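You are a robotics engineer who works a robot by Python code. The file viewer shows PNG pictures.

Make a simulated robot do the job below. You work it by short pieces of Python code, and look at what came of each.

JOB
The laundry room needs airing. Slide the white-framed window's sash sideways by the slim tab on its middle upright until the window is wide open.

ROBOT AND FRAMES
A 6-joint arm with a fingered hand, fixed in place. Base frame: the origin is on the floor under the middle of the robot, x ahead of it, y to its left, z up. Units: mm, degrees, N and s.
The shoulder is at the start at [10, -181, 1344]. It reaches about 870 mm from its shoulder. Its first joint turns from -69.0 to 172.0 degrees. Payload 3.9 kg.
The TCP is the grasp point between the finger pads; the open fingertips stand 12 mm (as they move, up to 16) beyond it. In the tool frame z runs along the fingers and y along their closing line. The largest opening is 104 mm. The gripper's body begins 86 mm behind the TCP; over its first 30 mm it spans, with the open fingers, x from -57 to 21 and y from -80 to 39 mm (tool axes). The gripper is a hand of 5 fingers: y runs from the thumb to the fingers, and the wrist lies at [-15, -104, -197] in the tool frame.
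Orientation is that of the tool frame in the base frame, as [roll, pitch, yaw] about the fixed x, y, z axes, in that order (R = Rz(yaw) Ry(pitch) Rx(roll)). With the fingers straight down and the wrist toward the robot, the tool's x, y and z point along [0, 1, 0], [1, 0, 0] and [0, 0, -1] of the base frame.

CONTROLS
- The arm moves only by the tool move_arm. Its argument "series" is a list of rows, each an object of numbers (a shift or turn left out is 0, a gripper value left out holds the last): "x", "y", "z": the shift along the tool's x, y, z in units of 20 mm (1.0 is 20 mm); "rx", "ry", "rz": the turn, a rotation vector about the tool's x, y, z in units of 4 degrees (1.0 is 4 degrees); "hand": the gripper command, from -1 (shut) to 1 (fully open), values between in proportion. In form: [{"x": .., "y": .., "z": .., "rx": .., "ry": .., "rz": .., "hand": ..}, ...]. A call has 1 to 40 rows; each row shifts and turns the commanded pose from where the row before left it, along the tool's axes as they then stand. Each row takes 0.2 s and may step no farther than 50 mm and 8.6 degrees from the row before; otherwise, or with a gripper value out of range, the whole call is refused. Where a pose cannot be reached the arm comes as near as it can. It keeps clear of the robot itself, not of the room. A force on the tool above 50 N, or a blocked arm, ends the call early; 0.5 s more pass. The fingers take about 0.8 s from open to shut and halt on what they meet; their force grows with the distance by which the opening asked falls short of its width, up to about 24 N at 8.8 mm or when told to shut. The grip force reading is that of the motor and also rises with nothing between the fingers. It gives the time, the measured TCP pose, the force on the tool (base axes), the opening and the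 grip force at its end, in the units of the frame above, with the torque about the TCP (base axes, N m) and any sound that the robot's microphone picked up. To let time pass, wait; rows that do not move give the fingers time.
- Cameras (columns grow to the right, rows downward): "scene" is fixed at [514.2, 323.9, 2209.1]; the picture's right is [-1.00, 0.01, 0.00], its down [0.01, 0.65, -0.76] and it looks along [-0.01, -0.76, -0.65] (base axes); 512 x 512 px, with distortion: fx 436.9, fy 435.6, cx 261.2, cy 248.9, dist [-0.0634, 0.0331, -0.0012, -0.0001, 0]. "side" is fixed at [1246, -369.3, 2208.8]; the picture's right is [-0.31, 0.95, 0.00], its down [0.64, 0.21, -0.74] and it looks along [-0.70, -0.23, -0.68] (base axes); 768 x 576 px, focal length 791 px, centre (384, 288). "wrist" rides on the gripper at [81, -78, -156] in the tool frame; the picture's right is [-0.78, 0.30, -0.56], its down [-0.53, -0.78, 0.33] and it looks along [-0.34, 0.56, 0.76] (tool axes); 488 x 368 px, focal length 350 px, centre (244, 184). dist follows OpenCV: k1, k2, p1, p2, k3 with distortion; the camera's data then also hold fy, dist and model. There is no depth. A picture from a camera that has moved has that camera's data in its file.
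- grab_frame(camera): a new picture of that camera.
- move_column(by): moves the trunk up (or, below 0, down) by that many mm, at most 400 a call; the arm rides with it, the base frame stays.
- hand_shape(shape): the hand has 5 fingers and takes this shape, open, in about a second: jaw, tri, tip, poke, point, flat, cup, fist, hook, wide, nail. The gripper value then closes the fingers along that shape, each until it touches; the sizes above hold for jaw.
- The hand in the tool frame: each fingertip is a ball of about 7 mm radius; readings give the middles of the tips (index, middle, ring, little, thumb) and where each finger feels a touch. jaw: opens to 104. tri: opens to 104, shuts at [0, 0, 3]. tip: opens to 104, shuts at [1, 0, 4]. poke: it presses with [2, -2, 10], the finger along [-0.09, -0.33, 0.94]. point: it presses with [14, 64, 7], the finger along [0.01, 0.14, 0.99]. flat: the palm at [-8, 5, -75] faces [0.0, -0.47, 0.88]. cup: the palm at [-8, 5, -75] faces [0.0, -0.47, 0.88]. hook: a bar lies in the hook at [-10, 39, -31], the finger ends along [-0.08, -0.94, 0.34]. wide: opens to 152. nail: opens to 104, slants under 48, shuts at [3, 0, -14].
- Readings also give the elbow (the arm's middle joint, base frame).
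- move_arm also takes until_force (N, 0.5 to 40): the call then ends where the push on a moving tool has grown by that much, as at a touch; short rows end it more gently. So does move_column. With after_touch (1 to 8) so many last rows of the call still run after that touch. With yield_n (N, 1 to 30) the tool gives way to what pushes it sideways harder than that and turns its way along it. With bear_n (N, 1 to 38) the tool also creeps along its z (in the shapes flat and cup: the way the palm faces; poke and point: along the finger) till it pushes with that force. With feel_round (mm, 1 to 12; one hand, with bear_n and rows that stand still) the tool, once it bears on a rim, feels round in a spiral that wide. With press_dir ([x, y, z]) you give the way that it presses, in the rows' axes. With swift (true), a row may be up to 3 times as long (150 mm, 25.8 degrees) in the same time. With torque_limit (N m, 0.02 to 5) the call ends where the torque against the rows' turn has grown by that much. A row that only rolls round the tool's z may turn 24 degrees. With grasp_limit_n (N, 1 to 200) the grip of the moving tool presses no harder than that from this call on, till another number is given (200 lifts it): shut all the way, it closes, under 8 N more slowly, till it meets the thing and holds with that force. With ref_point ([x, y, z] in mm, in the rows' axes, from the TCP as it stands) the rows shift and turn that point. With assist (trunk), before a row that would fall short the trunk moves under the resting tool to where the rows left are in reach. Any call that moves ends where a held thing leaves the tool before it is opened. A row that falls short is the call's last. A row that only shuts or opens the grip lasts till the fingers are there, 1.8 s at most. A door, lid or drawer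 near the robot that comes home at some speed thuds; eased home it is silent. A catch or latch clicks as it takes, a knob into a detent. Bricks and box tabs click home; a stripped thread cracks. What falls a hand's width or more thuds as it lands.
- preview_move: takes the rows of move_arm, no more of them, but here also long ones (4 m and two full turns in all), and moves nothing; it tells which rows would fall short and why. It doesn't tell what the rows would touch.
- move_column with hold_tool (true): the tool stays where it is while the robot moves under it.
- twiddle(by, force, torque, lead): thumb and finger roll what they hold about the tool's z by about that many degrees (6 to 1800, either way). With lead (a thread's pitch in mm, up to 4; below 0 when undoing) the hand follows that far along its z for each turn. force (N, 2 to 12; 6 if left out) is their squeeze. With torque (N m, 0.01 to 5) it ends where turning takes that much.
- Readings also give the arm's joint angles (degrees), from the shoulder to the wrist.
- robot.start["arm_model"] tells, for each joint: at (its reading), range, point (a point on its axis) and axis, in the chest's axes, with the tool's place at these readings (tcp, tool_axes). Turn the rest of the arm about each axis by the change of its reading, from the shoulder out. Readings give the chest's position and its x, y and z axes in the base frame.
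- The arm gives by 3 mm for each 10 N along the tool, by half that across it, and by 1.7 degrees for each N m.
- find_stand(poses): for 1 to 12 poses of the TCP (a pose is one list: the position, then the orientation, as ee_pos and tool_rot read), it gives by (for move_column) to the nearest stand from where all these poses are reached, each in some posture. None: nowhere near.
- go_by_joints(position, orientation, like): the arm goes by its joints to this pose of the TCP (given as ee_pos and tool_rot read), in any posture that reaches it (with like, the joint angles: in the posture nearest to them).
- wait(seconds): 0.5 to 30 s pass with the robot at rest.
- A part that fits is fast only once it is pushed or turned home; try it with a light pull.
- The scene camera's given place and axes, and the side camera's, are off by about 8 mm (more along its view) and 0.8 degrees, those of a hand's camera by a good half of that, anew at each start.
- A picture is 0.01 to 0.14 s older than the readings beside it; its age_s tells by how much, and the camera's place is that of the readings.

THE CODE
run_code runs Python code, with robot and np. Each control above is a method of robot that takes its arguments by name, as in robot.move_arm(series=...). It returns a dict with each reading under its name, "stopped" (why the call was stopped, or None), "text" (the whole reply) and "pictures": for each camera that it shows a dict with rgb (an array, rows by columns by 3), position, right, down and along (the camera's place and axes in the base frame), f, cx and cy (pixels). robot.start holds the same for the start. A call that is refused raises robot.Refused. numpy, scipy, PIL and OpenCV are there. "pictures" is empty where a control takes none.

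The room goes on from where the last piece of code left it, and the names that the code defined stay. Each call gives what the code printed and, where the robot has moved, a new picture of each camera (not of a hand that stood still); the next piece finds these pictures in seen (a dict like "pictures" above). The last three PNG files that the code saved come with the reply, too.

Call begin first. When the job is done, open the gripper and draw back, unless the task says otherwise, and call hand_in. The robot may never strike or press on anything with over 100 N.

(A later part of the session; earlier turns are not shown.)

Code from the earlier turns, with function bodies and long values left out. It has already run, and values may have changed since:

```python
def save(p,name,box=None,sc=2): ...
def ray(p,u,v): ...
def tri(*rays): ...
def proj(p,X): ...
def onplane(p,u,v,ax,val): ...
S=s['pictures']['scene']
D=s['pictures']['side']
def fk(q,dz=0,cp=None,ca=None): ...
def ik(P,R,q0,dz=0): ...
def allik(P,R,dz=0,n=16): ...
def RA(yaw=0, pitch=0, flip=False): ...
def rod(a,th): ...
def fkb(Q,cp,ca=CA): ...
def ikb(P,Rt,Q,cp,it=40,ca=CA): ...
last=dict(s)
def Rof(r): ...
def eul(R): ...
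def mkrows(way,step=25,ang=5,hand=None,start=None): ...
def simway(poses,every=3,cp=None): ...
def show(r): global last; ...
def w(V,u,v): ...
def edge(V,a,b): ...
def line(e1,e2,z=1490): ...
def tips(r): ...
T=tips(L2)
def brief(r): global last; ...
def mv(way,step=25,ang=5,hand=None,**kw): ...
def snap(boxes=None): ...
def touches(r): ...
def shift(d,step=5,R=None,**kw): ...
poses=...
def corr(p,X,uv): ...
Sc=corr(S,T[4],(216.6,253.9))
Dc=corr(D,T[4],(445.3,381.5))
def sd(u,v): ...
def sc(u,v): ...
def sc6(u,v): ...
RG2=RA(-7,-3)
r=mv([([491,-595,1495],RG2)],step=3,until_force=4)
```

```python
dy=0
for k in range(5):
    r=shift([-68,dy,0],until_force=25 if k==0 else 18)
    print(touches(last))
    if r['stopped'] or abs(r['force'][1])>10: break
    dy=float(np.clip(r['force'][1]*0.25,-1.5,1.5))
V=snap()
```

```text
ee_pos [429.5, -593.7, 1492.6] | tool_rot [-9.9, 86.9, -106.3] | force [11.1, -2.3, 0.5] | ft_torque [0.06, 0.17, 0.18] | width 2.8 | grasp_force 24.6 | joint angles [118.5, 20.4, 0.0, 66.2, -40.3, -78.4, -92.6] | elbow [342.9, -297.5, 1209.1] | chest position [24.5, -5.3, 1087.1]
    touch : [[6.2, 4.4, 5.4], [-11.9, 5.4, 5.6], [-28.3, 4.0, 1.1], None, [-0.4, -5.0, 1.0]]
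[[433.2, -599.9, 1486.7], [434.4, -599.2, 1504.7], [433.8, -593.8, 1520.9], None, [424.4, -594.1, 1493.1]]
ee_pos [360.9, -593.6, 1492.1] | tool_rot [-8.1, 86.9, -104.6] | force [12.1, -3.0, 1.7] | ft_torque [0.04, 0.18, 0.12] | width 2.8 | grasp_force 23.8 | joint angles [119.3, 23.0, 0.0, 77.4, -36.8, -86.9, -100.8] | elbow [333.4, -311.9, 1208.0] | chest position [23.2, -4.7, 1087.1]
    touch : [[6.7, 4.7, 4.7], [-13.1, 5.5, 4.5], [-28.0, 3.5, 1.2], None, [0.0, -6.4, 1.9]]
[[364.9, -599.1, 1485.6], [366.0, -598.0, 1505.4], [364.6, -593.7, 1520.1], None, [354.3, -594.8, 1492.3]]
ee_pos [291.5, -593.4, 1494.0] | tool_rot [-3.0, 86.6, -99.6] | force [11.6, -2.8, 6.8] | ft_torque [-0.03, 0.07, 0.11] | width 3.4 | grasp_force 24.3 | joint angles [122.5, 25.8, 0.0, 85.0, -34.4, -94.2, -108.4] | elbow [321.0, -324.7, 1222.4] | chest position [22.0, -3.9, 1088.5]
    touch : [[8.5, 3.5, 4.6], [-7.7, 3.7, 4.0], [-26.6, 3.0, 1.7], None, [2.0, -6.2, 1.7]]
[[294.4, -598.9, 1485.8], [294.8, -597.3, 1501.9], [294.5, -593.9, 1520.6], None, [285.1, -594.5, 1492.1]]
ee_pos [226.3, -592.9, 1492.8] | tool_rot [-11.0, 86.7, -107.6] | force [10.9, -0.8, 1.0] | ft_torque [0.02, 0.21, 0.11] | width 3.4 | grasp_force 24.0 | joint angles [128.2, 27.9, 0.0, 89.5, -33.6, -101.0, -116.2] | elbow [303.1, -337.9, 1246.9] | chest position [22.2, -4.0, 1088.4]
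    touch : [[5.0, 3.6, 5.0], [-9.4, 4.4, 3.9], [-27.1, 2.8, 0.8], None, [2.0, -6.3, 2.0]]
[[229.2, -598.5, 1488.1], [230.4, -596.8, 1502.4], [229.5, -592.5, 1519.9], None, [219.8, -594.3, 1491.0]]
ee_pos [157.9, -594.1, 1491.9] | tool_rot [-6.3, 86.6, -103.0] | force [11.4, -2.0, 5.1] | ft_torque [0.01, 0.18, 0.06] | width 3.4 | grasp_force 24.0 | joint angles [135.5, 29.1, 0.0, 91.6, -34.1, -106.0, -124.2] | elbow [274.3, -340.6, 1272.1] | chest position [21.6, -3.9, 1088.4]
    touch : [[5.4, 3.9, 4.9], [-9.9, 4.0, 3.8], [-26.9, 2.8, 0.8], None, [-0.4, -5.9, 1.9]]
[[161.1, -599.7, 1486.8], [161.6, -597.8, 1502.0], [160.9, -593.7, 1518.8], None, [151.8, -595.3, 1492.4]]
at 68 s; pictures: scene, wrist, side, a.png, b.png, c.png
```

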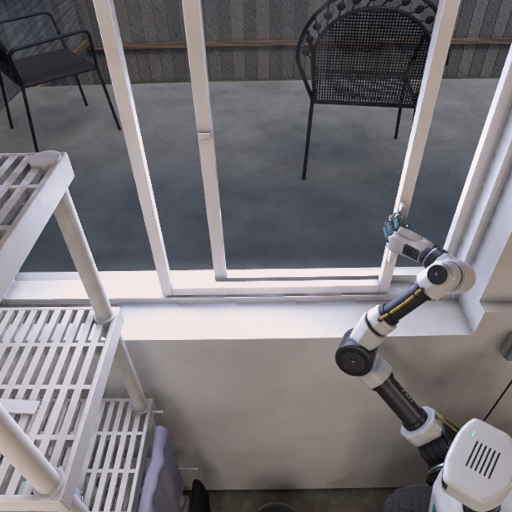

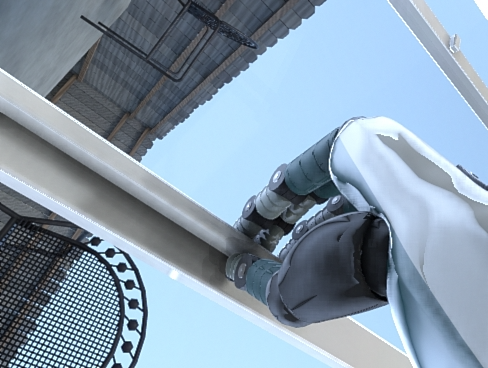

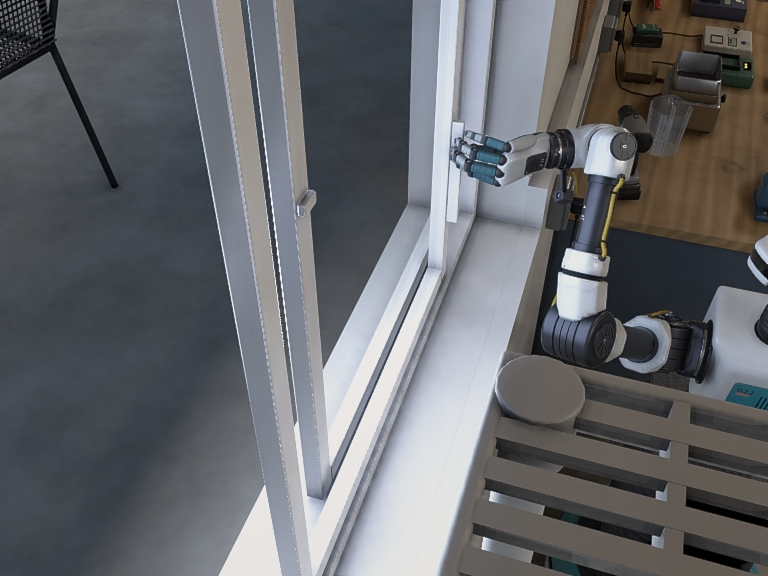

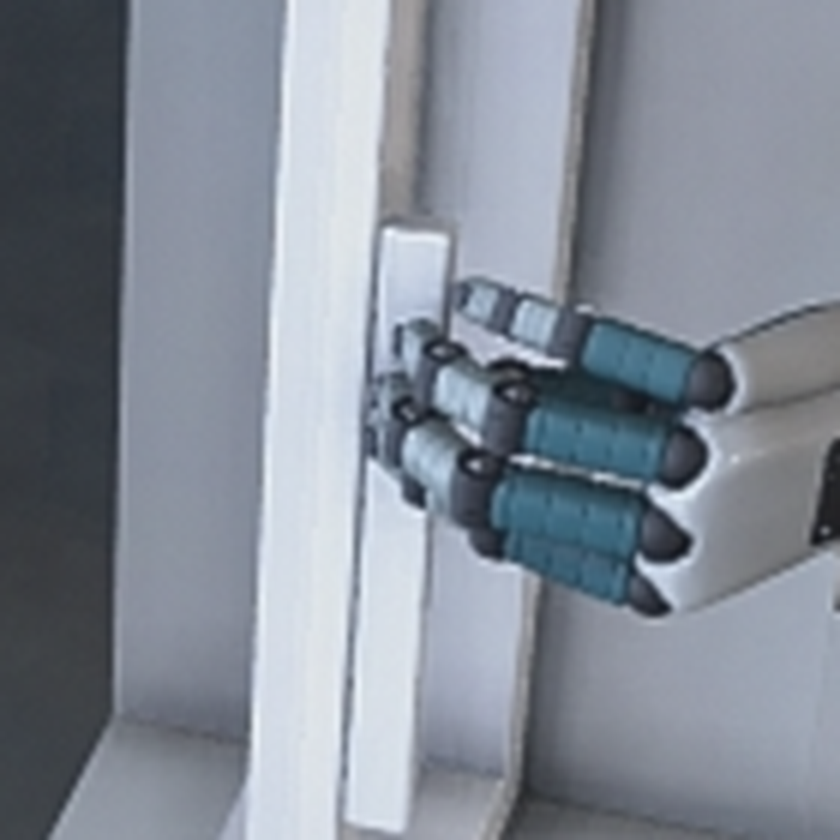

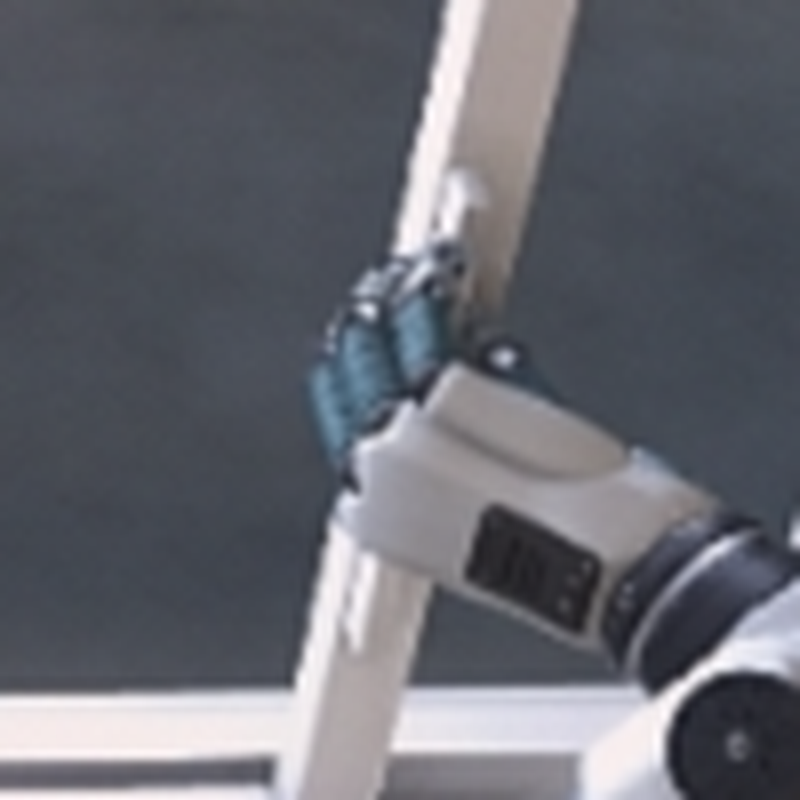

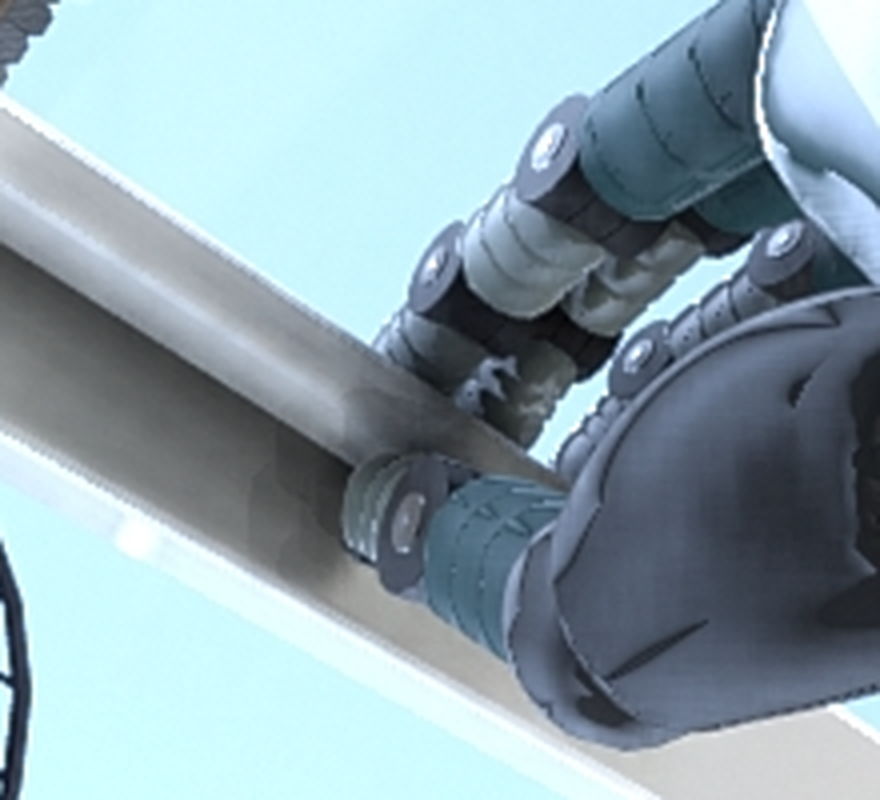

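```python
brief(robot.move_arm(series=[{'hand':-0.5}]))
brief(robot.wait(seconds=0.5))
RG3=RA(-22,-3)
mv([([157,-565,1494],Rof(last))],step=6)
mv([([157,-565,1494],RG3)],step=6,ang=2)
r=mv([([157,-594.5,1494],RG3)],step=3,until_force=4)
print(tips(last))
if not r['stopped']:
    brief(robot.move_arm(series=[{'hand':-1}]))
    brief(robot.wait(seconds=0.7))
    print(tips(last));print(touches(last))
V=snap()
```

```text
ee_pos [158.3, -593.8, 1492.4] | tool_rot [-24.1, 86.5, -120.4] | force [0.4, 0.5, 0.8] | ft_torque [0.02, -0.03, 0.0] | width 26.5 | grasp_force 0.2 | joint angles [135.4, 28.8, 0.0, 91.0, -34.3, -106.2, -124.5] | elbow [277.6, -342.5, 1275.2] | chest position [19.4, -3.5, 1088.7]
    mean force : [1.77, -0.7, -0.01]
ee_pos [158.4, -593.9, 1492.4] | tool_rot [-24.1, 86.5, -120.4] | force [0.7, 0.4, 0.2] | ft_torque [0.03, -0.02, -0.02] | width 26.5 | grasp_force 0.0 | joint angles [135.4, 28.8, 0.0, 91.0, -34.3, -106.2, -124.5] | elbow [277.6, -342.5, 1275.2] | chest position [19.3, -3.5, 1088.7]
    mean force : [-0.21, 0.04, 0.42]
ee_pos [151.4, -564.8, 1491.9] | tool_rot [-4.0, 86.9, -101.0] | force [-0.3, -0.4, 0.0] | ft_torque [0.03, 0.0, 0.01] | width 26.5 | grasp_force 0.0 | joint angles [135.9, 24.8, 0.0, 93.9, -39.5, -107.8, -126.0] | elbow [283.9, -319.1, 1281.5] | chest position [19.3, -3.3, 1088.7]
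ee_pos [156.6, -564.7, 1493.8] | tool_rot [2.2, 87.2, -110.2] | force [-0.2, 0.6, -0.3] | ft_torque [0.01, -0.02, 0.01] | width 26.5 | grasp_force 0.1 | joint angles [128.8, 23.4, 0.0, 90.9, -52.5, -95.2, -119.9] | elbow [307.6, -311.3, 1255.1] | chest position [19.7, -3.2, 1088.7]
ee_pos [158.0, -595.3, 1494.9] | tool_rot [0.8, 86.7, -111.0] | force [-0.2, -0.9, -0.1] | ft_torque [0.02, 0.0, 0.01] | width 26.5 | grasp_force 0.1 | joint angles [128.7, 27.7, 0.0, 88.7, -47.5, -93.8, -118.2] | elbow [300.6, -334.3, 1249.1] | chest position [19.6, -3.5, 1088.7]
[[ 175.2 -606.6 1489.1]
 [ 175.2 -606.2 1506.8]
 [ 177.7 -601.8 1521.6]
 [ 183.6 -591.  1537. ]
 [ 137.6 -590.2 1494.9]]
ee_pos [158.0, -594.9, 1494.6] | tool_rot [0.3, 86.7, -111.4] | force [0.8, 0.7, -0.5] | ft_torque [0.07, 0.09, 0.28] | width 10.1 | grasp_force 24.4 | joint angles [128.8, 27.7, 0.0, 88.8, -47.4, -94.1, -118.5] | elbow [300.1, -334.5, 1248.3] | chest position [19.9, -3.3, 1088.7]
    mean force : [0.68, 0.39, -0.01]
    touch : [[6.9, 9.9, 9.6], [-13.0, 11.1, 12.2], [-27.8, 5.4, 2.5], None, [0.6, -6.7, -1.2]]
ee_pos [158.1, -594.9, 1494.6] | tool_rot [-4.3, 86.9, -115.7] | force [1.2, 1.1, -0.3] | ft_torque [0.11, 0.18, 0.26] | width 8.9 | grasp_force 24.1 | joint angles [129.0, 27.7, 0.0, 88.7, -47.2, -94.3, -118.7] | elbow [299.3, -335.3, 1251.2] | chest position [19.9, -3.3, 1088.7]
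    mean force : [1.2, 1.16, -0.13]
    touch : [[7.1, 8.5, 9.4], [-13.8, 10.8, 10.8], [-26.4, 3.7, 1.8], None, [-0.1, -6.9, -1.3]]
[[ 167.4 -602.1 1488.7]
 [ 170.  -603.  1505.5]
 [ 166.7 -596.2 1521.5]
 [ 170.5 -584.8 1537.3]
 [ 146.3 -592.6 1495.1]]
[[162.4, -607.1, 1488.0], [164.5, -608.2, 1508.9], [161.5, -596.6, 1521.0], None, [152.2, -591.2, 1494.7]]
at 79 s; pictures: scene, wrist, side, a.png, b.png, c.png
```

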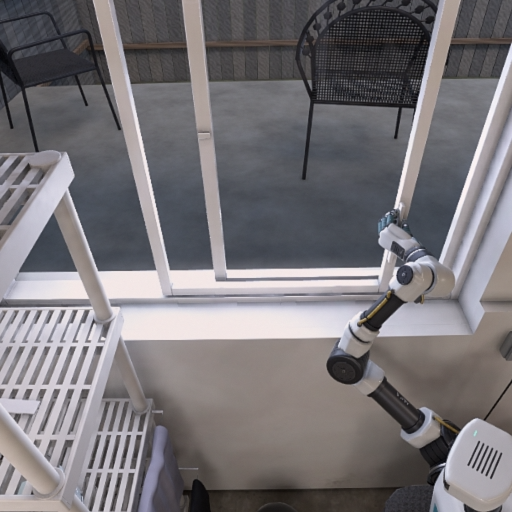

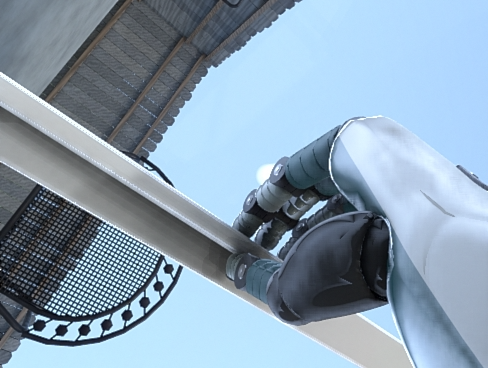

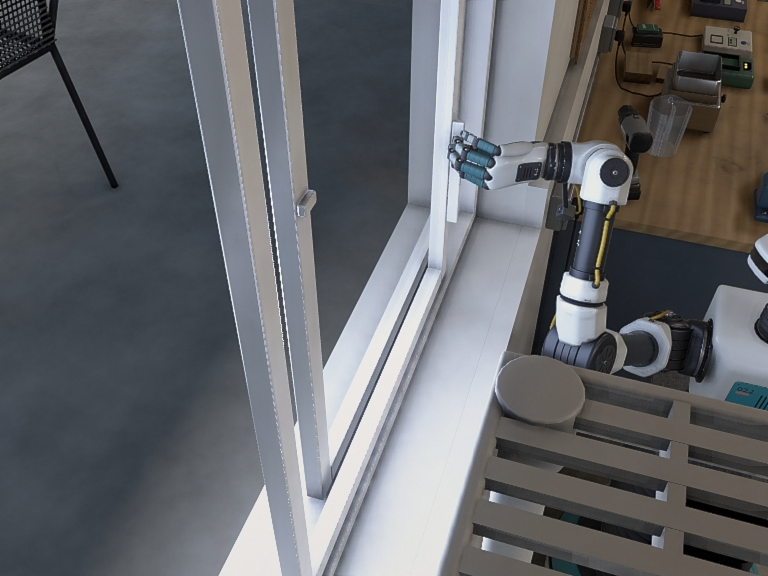

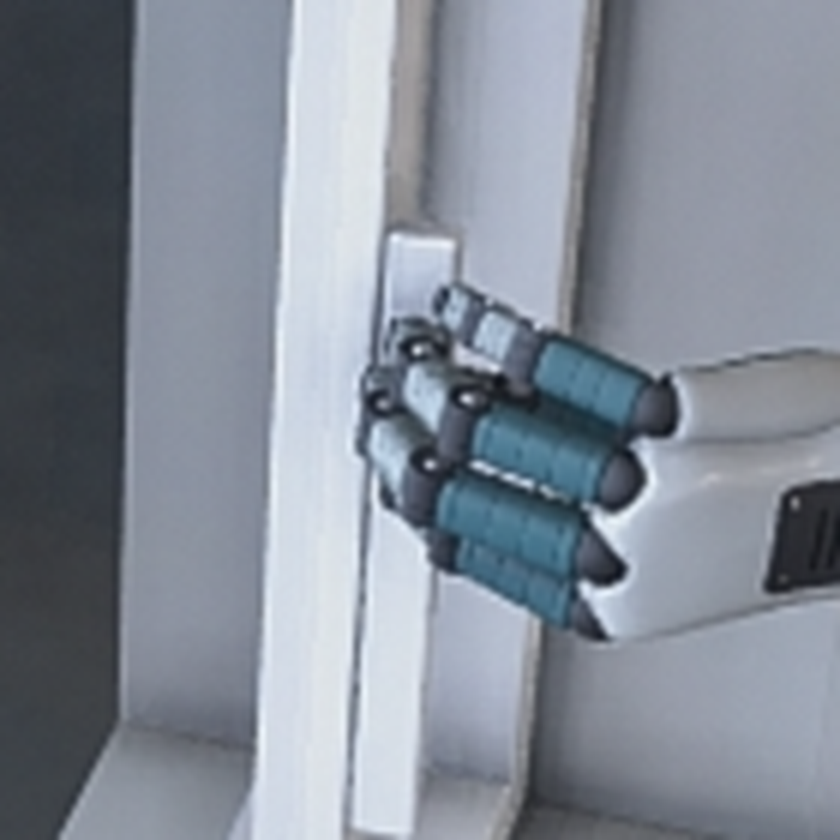

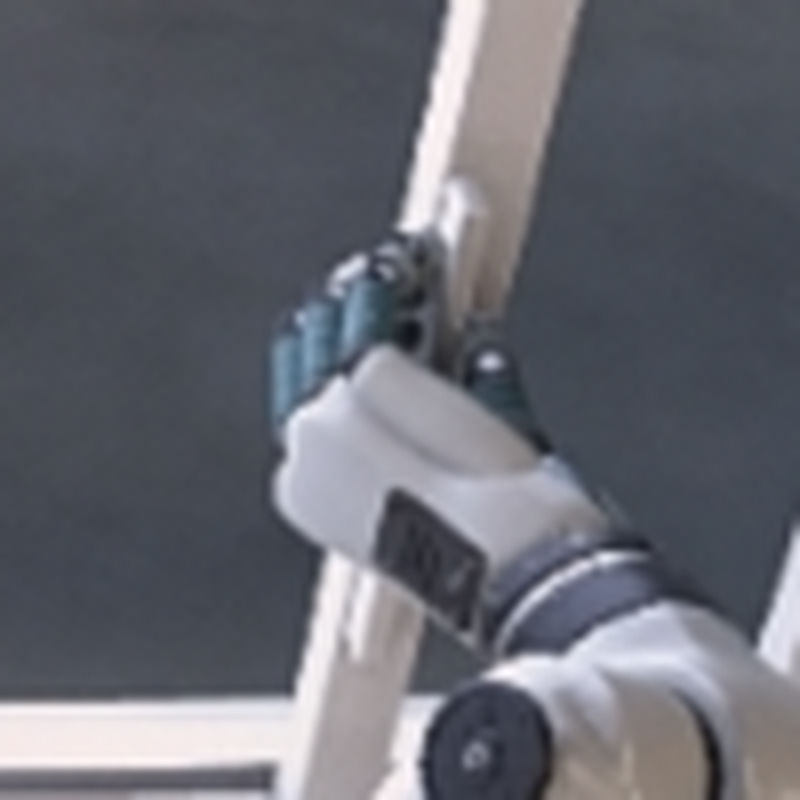

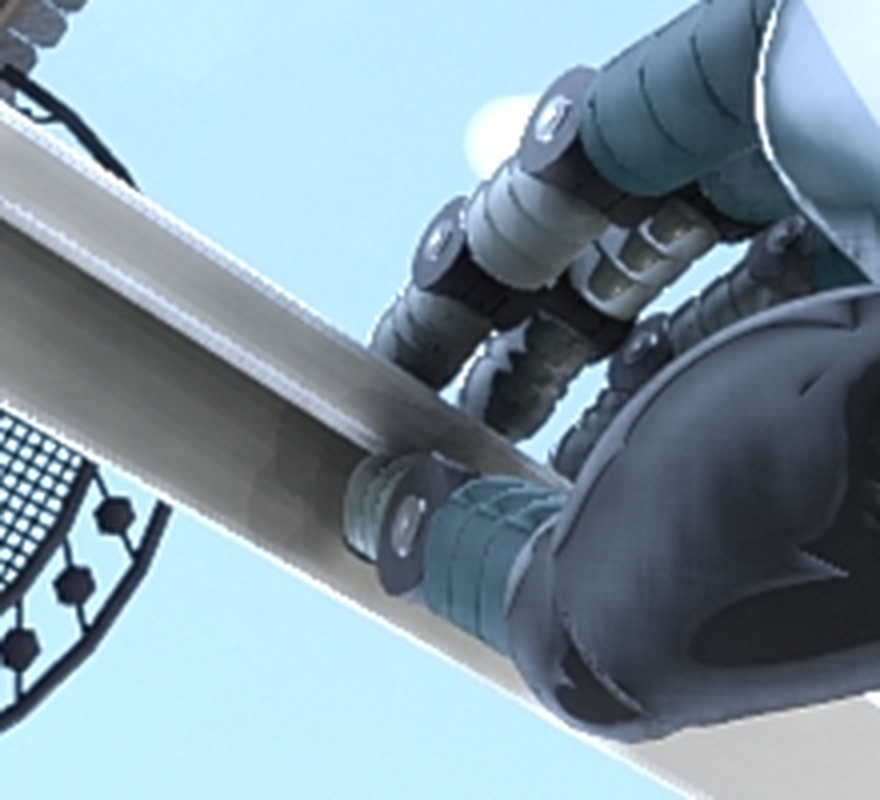

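```python
brief(robot.move_arm(series=[{'hand':-0.5}]))
brief(robot.wait(seconds=0.5))
RG3=RA(-15,-2)
r=mv([([157.5,-588,1494],RG3)],step=3,ang=1.5)
r=mv([([157.5,-593,1494],RG3)],step=2,ang=1.5)
print(tips(last))
brief(robot.move_arm(series=[{'hand':-1}]))
brief(robot.wait(seconds=0.7))
print(tips(last));print(touches(last))
V=snap()
```

```text
ee_pos [157.5, -595.3, 1494.8] | tool_rot [0.5, 86.9, -111.5] | force [-0.5, 0.1, 0.4] | ft_torque [0.02, 0.05, 0.02] | width 26.8 | grasp_force 0.0 | joint angles [128.7, 27.7, 0.0, 88.8, -47.5, -93.8, -118.3] | elbow [302.7, -336.8, 1244.6] | chest position [19.6, -3.5, 1088.7]
    mean force : [0.25, 0.33, -0.57]
ee_pos [157.6, -595.2, 1494.8] | tool_rot [0.5, 86.9, -111.5] | force [1.4, 0.8, 1.0] | ft_torque [0.0, 0.02, -0.03] | width 26.5 | grasp_force 0.0 | joint angles [128.7, 27.7, 0.0, 88.8, -47.5, -93.8, -118.3] | elbow [302.7, -336.8, 1244.6] | chest position [19.5, -3.5, 1088.7]
    mean force : [-0.23, -0.08, -0.01]
ee_pos [158.6, -589.1, 1493.4] | tool_rot [-1.2, 87.8, -106.3] | force [-0.1, -0.4, 0.8] | ft_torque [-0.02, -0.03, -0.04] | width 26.3 | grasp_force 0.0 | joint angles [132.1, 26.9, 0.0, 90.0, -43.2, -99.7, -121.0] | elbow [291.7, -331.2, 1267.2] | chest position [19.3, -3.5, 1088.7]
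ee_pos [156.4, -593.1, 1494.8] | tool_rot [12.6, 87.9, -92.0] | force [-0.1, -0.3, 0.9] | ft_torque [-0.02, 0.01, 0.0] | width 26.3 | grasp_force 0.0 | joint angles [132.3, 27.6, 0.0, 89.9, -42.0, -99.8, -120.6] | elbow [288.7, -333.5, 1263.5] | chest position [19.4, -3.5, 1088.7]
[[ 174.4 -602.4 1489.2]
 [ 176.3 -602.5 1506.4]
 [ 176.9 -597.8 1521.7]
 [ 181.8 -586.1 1536.8]
 [ 135.1 -591.3 1495. ]]
ee_pos [159.3, -593.4, 1494.1] | tool_rot [4.7, 87.8, -99.6] | force [2.8, -1.6, 2.1] | ft_torque [0.0, 0.07, 0.13] | width 3.5 | grasp_force 23.7 | joint angles [132.5, 27.5, 0.0, 89.7, -41.9, -99.9, -120.9] | elbow [289.7, -334.0, 1265.9] | chest position [20.1, -3.5, 1088.5]
    mean force : [1.52, -0.27, 0.59]
    touch : [[9.3, 4.9, 4.6], [-11.2, 4.8, 6.4], [-28.7, 4.0, 1.5], None, [0.8, -6.3, 0.9]]
ee_pos [159.1, -593.3, 1494.1] | tool_rot [4.8, 87.8, -99.4] | force [3.8, -0.6, 1.3] | ft_torque [-0.04, 0.04, 0.15] | width 3.1 | grasp_force 23.4 | joint angles [132.6, 27.5, 0.0, 89.7, -41.9, -99.9, -120.9] | elbow [289.7, -334.0, 1265.9] | chest position [20.1, -3.6, 1088.5]
    mean force : [3.7, -1.05, 1.51]
    touch : [[8.9, 5.0, 4.9], [-11.2, 3.8, 6.0], [-28.5, 4.2, 0.4], None, [0.6, -6.2, 0.8]]
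[[ 166.9 -599.1 1485.2]
 [ 166.9 -599.2 1504.4]
 [ 168.2 -594.  1522.6]
 [ 168.5 -581.3 1536.2]
 [ 147.9 -593.9 1493.3]]
[[162.7, -599.6, 1485.4], [161.4, -599.6, 1505.5], [163.3, -593.6, 1522.6], None, [152.9, -592.6, 1493.5]]
at 86 s; pictures: scene, wrist, side, a.png, b.png, c.png
```

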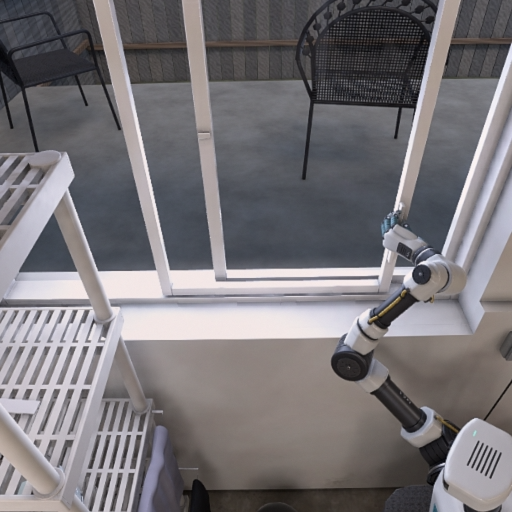

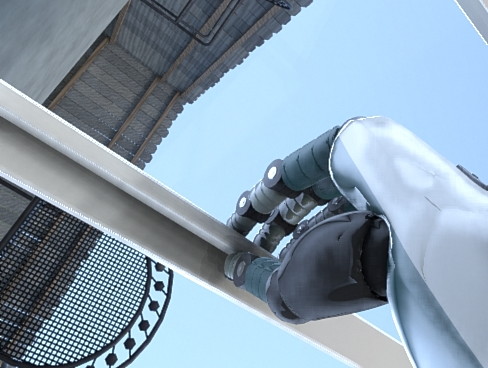

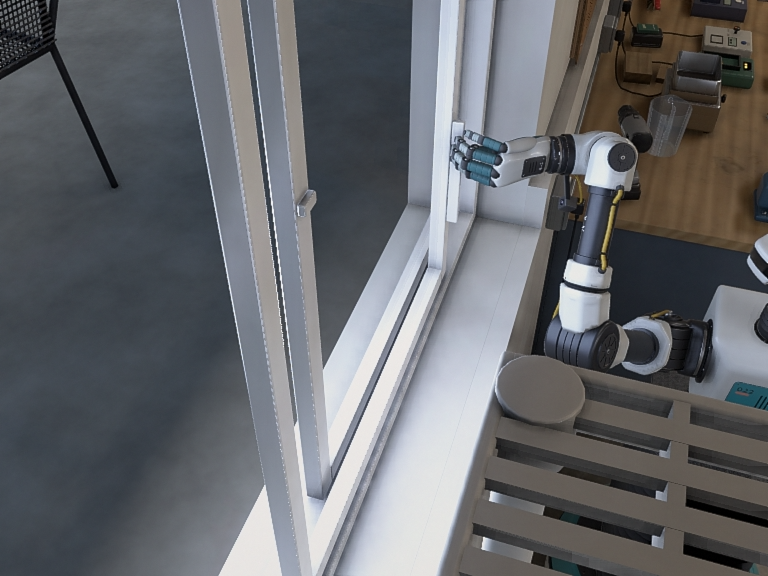

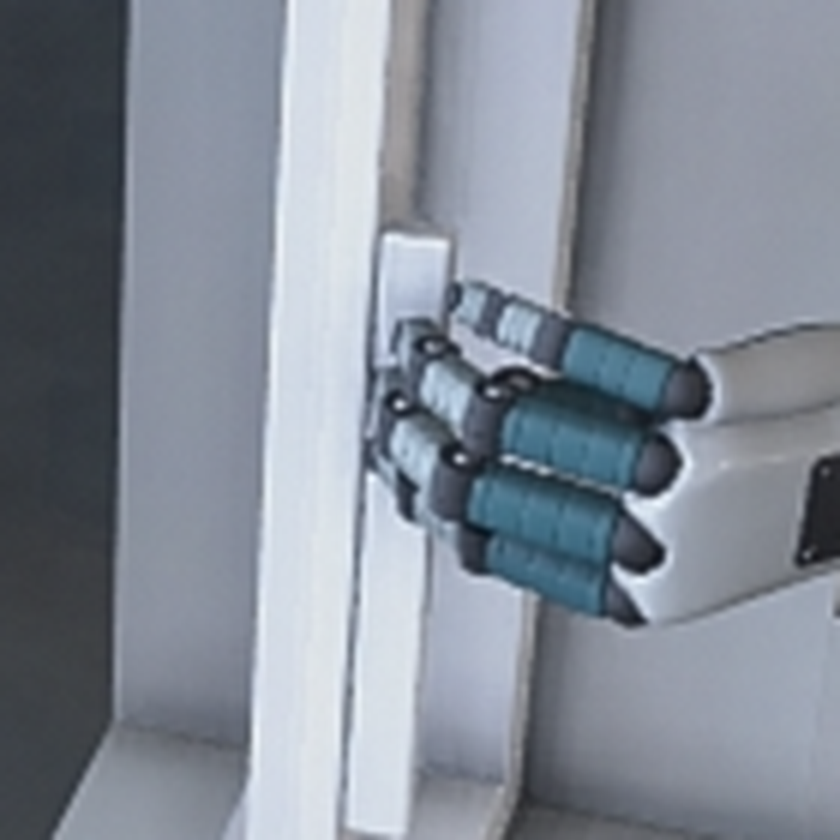

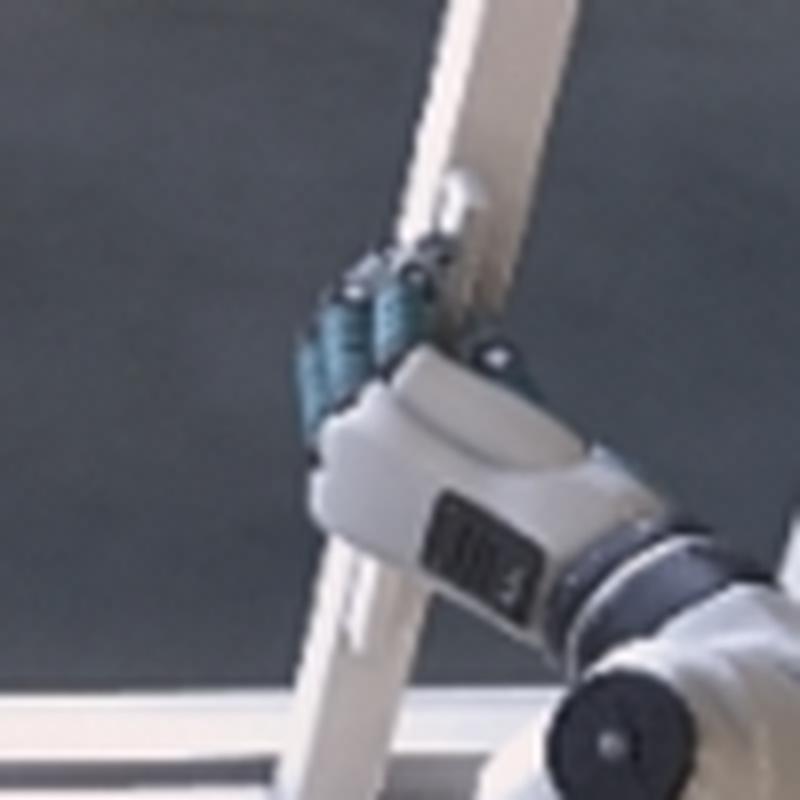

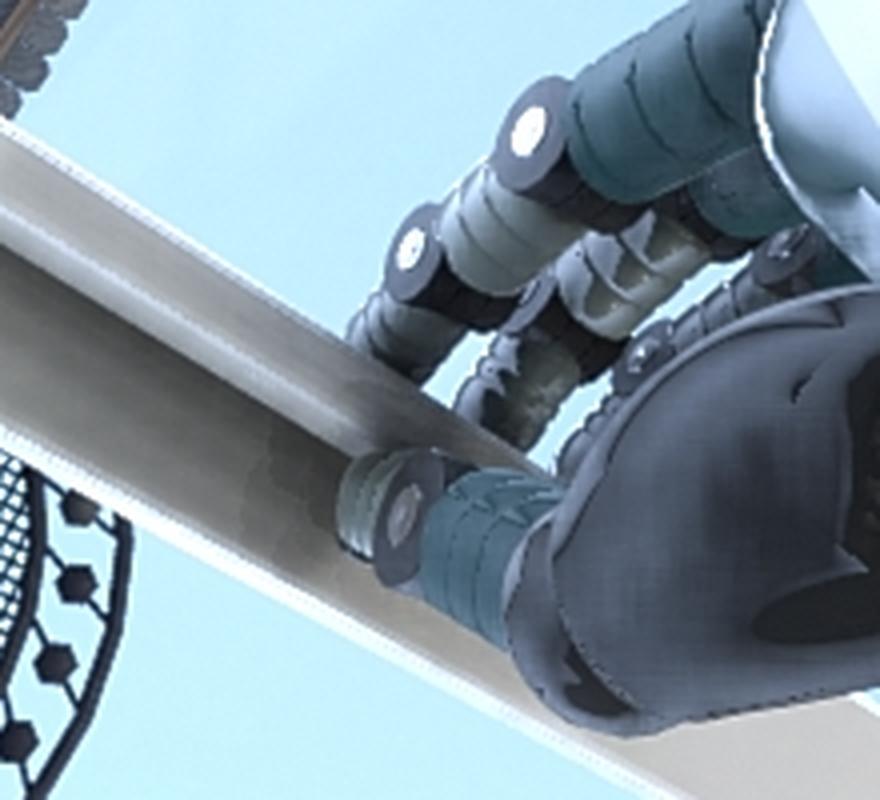

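```python
dy=0
for k,d in enumerate((25,60,55)):
    r=shift([-d,dy,0],step=4,until_force=20 if k==0 else 11)
    print(touches(last))
    if r['stopped'] or abs(r['force'][1])>10: break
    dy=float(np.clip(r['force'][1]*0.25,-1.5,1.5))
V={c:robot.grab_frame(camera=c)['pictures'][c] for c in ('wrist','side','scene')}
save(V['side'],'a.png',(400,20,700,280),4)
save(V['scene'],'b.png',(370,170,512,360),6)
```

```text
ee_pos [137.2, -592.5, 1495.9] | tool_rot [-12.8, 87.9, -116.6] | force [12.5, -3.5, 3.7] | ft_torque [-0.08, -0.1, 0.16] | width 3.5 | grasp_force 24.2 | joint angles [136.2, 27.3, 0.0, 89.4, -42.6, -101.4, -124.4] | elbow [278.3, -334.1, 1278.5] | chest position [23.7, -4.5, 1088.1]
    touch : [[12.9, 5.7, 5.2], [-10.3, 4.9, 5.1], [-26.7, 4.1, 1.4], None, [2.1, -5.9, 0.8]]
[[141.3, -599.3, 1483.1], [140.9, -598.3, 1506.3], [141.3, -594.0, 1522.6], None, [131.2, -591.9, 1493.9]]
ee_pos [103.6, -590.4, 1494.3] | tool_rot [-24.9, 88.0, -128.1] | force [9.3, -0.7, -2.3] | ft_torque [0.01, 0.14, 0.22] | width 3.5 | grasp_force 23.9 | joint angles [140.6, 27.5, 0.0, 89.4, -43.1, -103.7, -128.9] | elbow [259.6, -333.2, 1295.6] | chest position [21.4, -3.5, 1088.2]
    stopped : stopped in row 12: the force on the tool changed by as much as was asked; the commanded pose now lies on the row's line, as far along as the tool got
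    touch : [[7.2, 9.1, 6.0], [-11.5, 9.6, 5.6], [-27.7, 7.2, 1.3], None, [0.5, -3.5, 1.6]]
    stopped in row 12 : the force on the tool changed by as much as was asked; the commanded pose now lies on the row's line, as far along as the tool got
[[110.9, -598.5, 1487.2], [111.9, -597.7, 1505.8], [110.9, -592.5, 1521.9], None, [99.8, -591.2, 1493.9]]
at 91 s; pictures: scene, wrist, side, a.png, b.png
```

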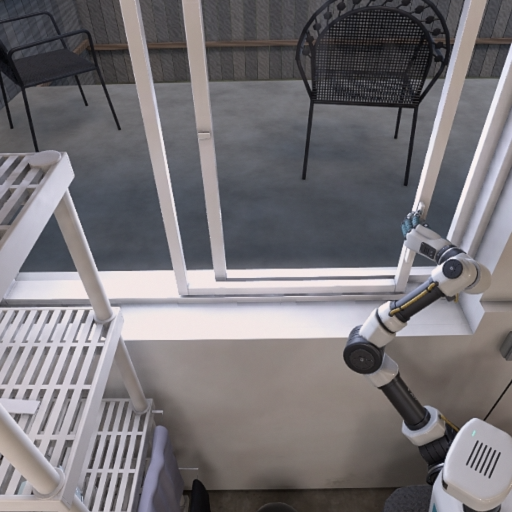

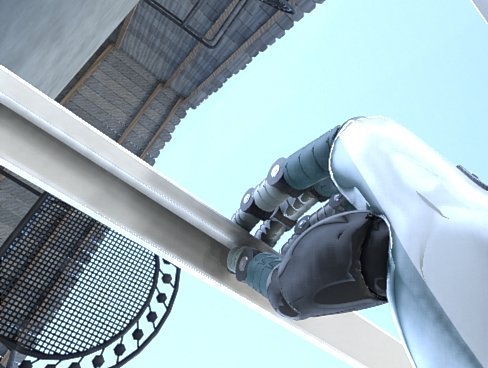

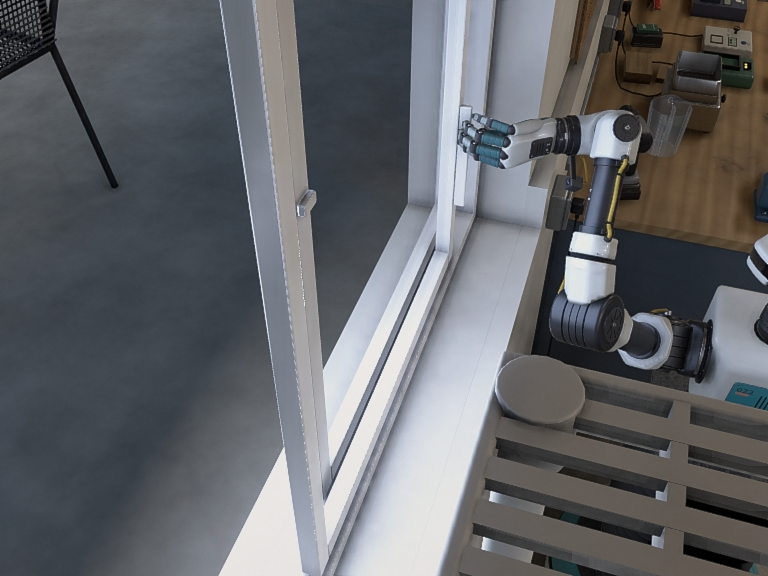

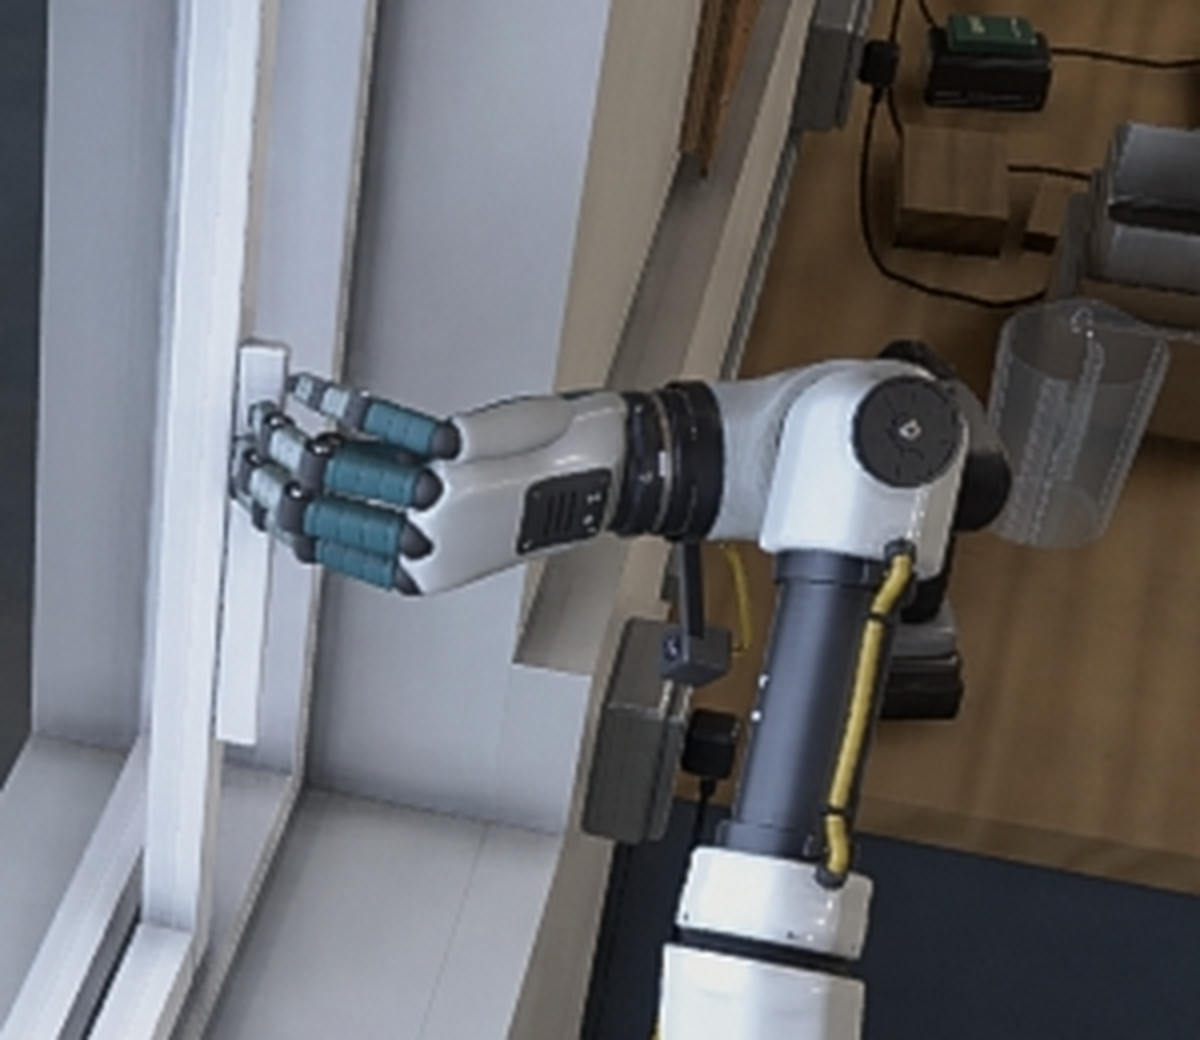

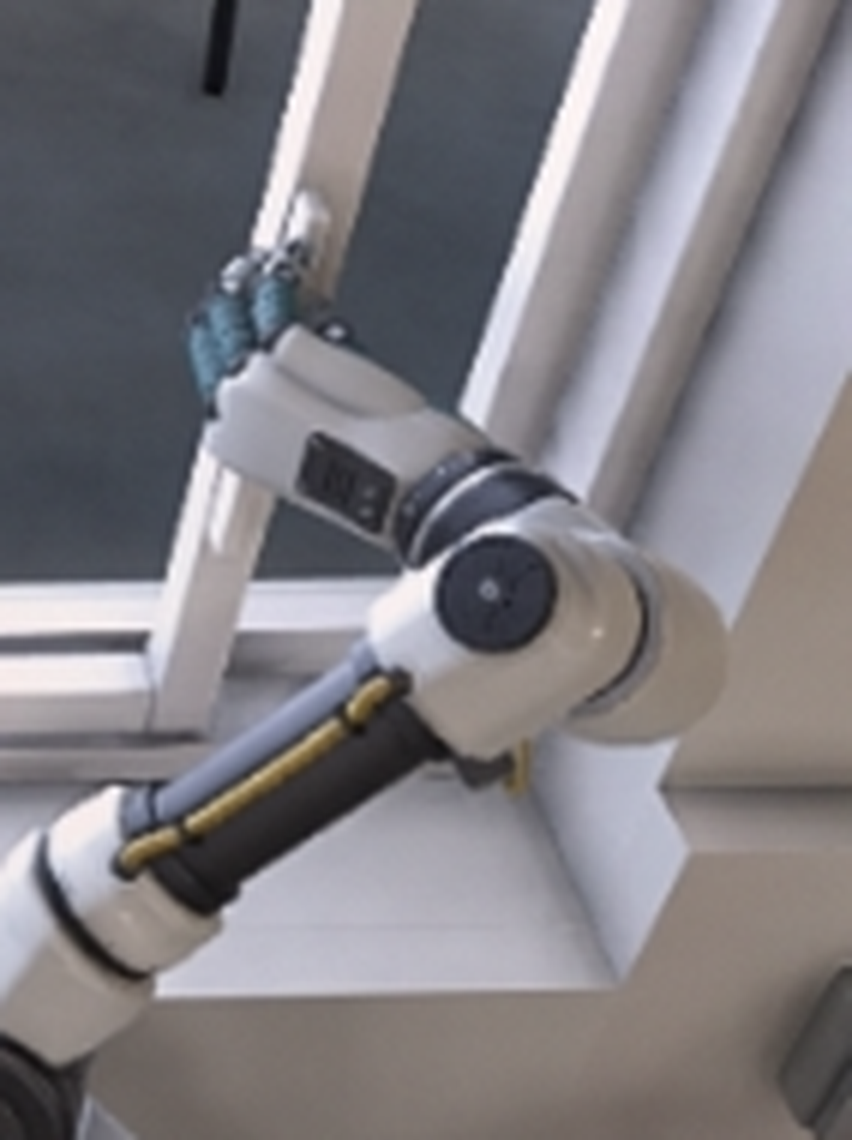

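```python
Vb=V
r=shift([-25,-1,0],step=1,until_force=19)
print(touches(last))
V={c:robot.grab_frame(camera=c)['pictures'][c] for c in ('wrist','side','scene')}
def edgepos(p,row,c0,c1):
    g=np.asarray(p['rgb']).astype(float).mean(2)[row-2:row+3,c0:c1].mean(0)
    d=np.diff(g);i=int(np.argmax(d));w_=d[i-1:i+2].clip(0);return c0+i+.5+(w_[2]-w_[0])/w_.sum()
for row in (100,150,200):
    print(row,edgepos(Vb['scene'],row,130,190),edgepos(V['scene'],row,130,190))
```

```text
ee_pos [103.3, -589.8, 1493.5] | tool_rot [-41.0, 87.0, -143.3] | force [13.0, -2.2, -1.4] | ft_torque [0.01, 0.2, 0.22] | width 4.3 | grasp_force 24.0 | joint angles [141.5, 27.4, 0.0, 89.4, -42.7, -104.9, -130.7] | elbow [256.0, -333.9, 1296.3] | chest position [22.3, -4.9, 1088.5]
    stopped : stopped in row 18: the force on the tool changed by as much as was asked; the commanded pose now lies on the row's line, as far along as the tool got
    touch : [[1.3, 9.5, 6.5], [-10.3, 10.2, 6.6], [-27.9, 7.5, 0.5], None, [-0.3, -1.0, -0.2]]
    stopped in row 18 : the force on the tool changed by as much as was asked; the commanded pose now lies on the row's line, as far along as the tool got
[[111.1, -598.2, 1492.1], [112.3, -598.1, 1503.7], [111.7, -591.0, 1521.1], None, [102.4, -589.4, 1493.8]]
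100 138.46716101694915 138.48105263157896
150 148.56549815498155 148.54621072088725
200 158.64775016789793 158.65287888815354
at 95 s; pictures: scene, wrist, side
```

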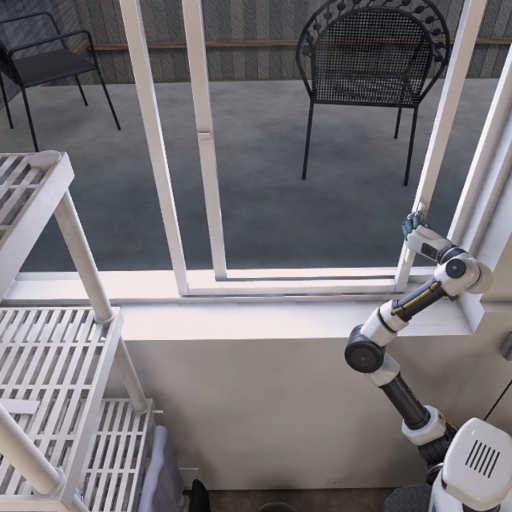

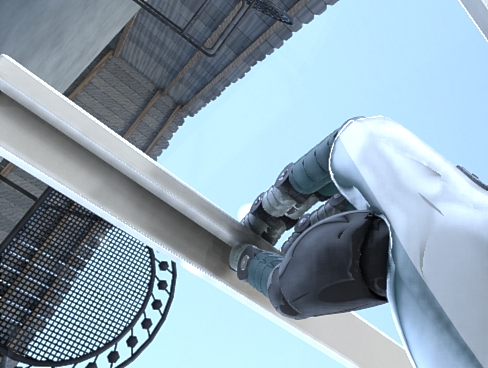

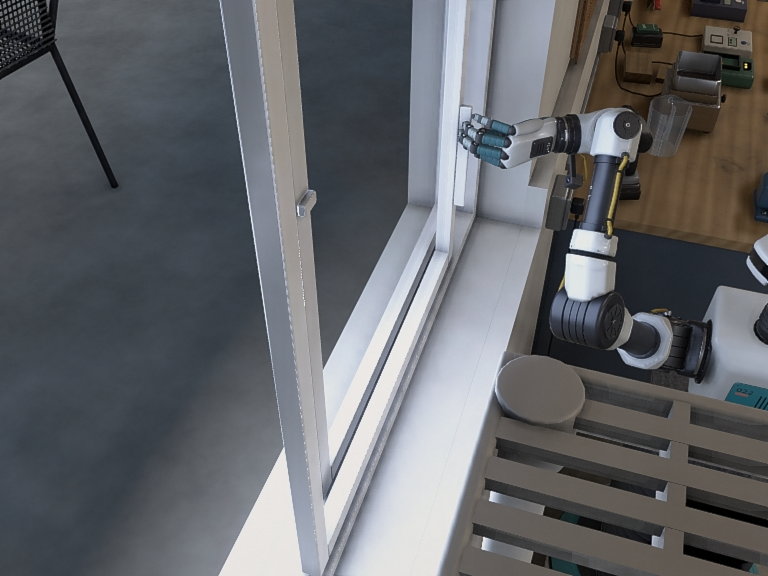

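```python
shift([4,0,0],step=1)
brief(robot.move_arm(series=[{'hand':-0.5}]))
brief(robot.wait(seconds=0.5))
RG4=RA(-7,-3)
r=mv([([107,-588,1494],RG4)],step=3,ang=1.5)
r=mv([([107,-595,1494],RG4)],step=2,ang=1.5,until_force=4)
print(tips(last))
brief(robot.move_arm(series=[{'hand':-1}]))
brief(robot.wait(seconds=0.7))
print(touches(last))
```

```text
ee_pos [104.8, -591.4, 1494.9] | tool_rot [-24.1, 87.3, -126.6] | force [7.0, -2.8, 4.6] | ft_torque [-0.1, -0.05, 0.23] | width 3.9 | grasp_force 23.9 | joint angles [140.8, 27.6, 0.0, 89.4, -42.3, -104.0, -129.6] | elbow [259.4, -331.6, 1293.5] | chest position [21.5, -5.5, 1087.7]
    touch : [[9.8, 8.4, 6.7], [-10.3, 7.5, 6.4], [-27.5, 5.9, 0.9], None, [2.9, -3.9, 0.6]]
ee_pos [106.5, -591.5, 1494.3] | tool_rot [-34.9, 87.2, -136.8] | force [-0.1, -0.9, 0.1] | ft_torque [0.01, -0.01, 0.04] | width 25.0 | grasp_force 0.1 | joint angles [140.7, 27.6, 0.0, 89.4, -42.0, -104.6, -129.6] | elbow [261.0, -335.2, 1294.2] | chest position [19.0, -4.1, 1087.8]
    mean force : [0.17, -0.21, 0.48]
ee_pos [106.6, -591.5, 1494.3] | tool_rot [-34.9, 87.2, -136.8] | force [0.4, -0.1, 0.2] | ft_torque [0.01, 0.0, -0.02] | width 24.7 | grasp_force 0.1 | joint angles [140.7, 27.6, 0.0, 89.4, -42.0, -104.6, -129.6] | elbow [261.0, -335.2, 1294.2] | chest position [19.0, -4.1, 1087.8]
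    mean force : [-0.25, -0.22, 0.0]
ee_pos [102.7, -587.4, 1494.4] | tool_rot [12.4, 86.9, -86.1] | force [0.7, 0.5, -0.4] | ft_torque [0.03, 0.03, -0.02] | width 24.7 | grasp_force 0.1 | joint angles [141.8, 28.1, 0.0, 91.7, -38.1, -107.5, -129.7] | elbow [255.2, -336.5, 1298.0] | chest position [19.0, -4.2, 1087.8]
ee_pos [107.4, -596.8, 1492.8] | tool_rot [2.2, 87.2, -94.7] | force [-0.2, -0.7, 0.2] | ft_torque [-0.01, 0.01, -0.02] | width 24.7 | grasp_force 0.1 | joint angles [142.0, 29.2, 0.0, 90.9, -35.8, -108.3, -129.3] | elbow [252.4, -346.2, 1295.4] | chest position [18.9, -4.2, 1087.8]
[[ 127.2 -603.7 1487.1]
 [ 128.  -602.1 1504.5]
 [ 126.9 -598.2 1519.7]
 [ 132.7 -584.8 1535.6]
 [  85.9 -597.3 1492.7]]
ee_pos [106.1, -594.6, 1492.0] | tool_rot [-1.8, 87.1, -98.4] | force [-2.0, -0.9, 1.2] | ft_torque [0.06, 0.13, 0.03] | width 3.4 | grasp_force 24.2 | joint angles [142.1, 29.2, 0.0, 90.8, -35.9, -108.4, -129.5] | elbow [252.5, -342.6, 1296.4] | chest position [18.5, -4.2, 1087.8]
    mean force : [-0.2, 0.18, 0.1]
    touch : [[5.0, 5.6, 3.9], [-11.3, 5.0, 4.0], [-27.3, 5.4, 0.2], None, [-0.2, -5.5, 1.6]]
ee_pos [106.2, -594.6, 1492.0] | tool_rot [-1.8, 87.1, -98.4] | force [-2.3, -1.0, 0.5] | ft_torque [0.0, 0.1, 0.04] | width 3.4 | grasp_force 24.0 | joint angles [142.0, 29.2, 0.0, 90.9, -35.8, -108.4, -129.5] | elbow [257.1, -344.9, 1293.8] | chest position [17.5, -4.3, 1088.7]
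    mean force : [-2.12, -0.42, 0.33]
    touch : [[5.0, 4.9, 3.5], [-10.6, 5.4, 4.0], [-27.4, 4.8, 1.4], None, [0.4, -4.9, 2.2]]
[[110.6, -598.9, 1487.2], [111.2, -598.7, 1502.8], [111.0, -595.2, 1519.4], None, [101.1, -596.2, 1491.7]]
at 105 s; pictures: scene, wrist, side
```

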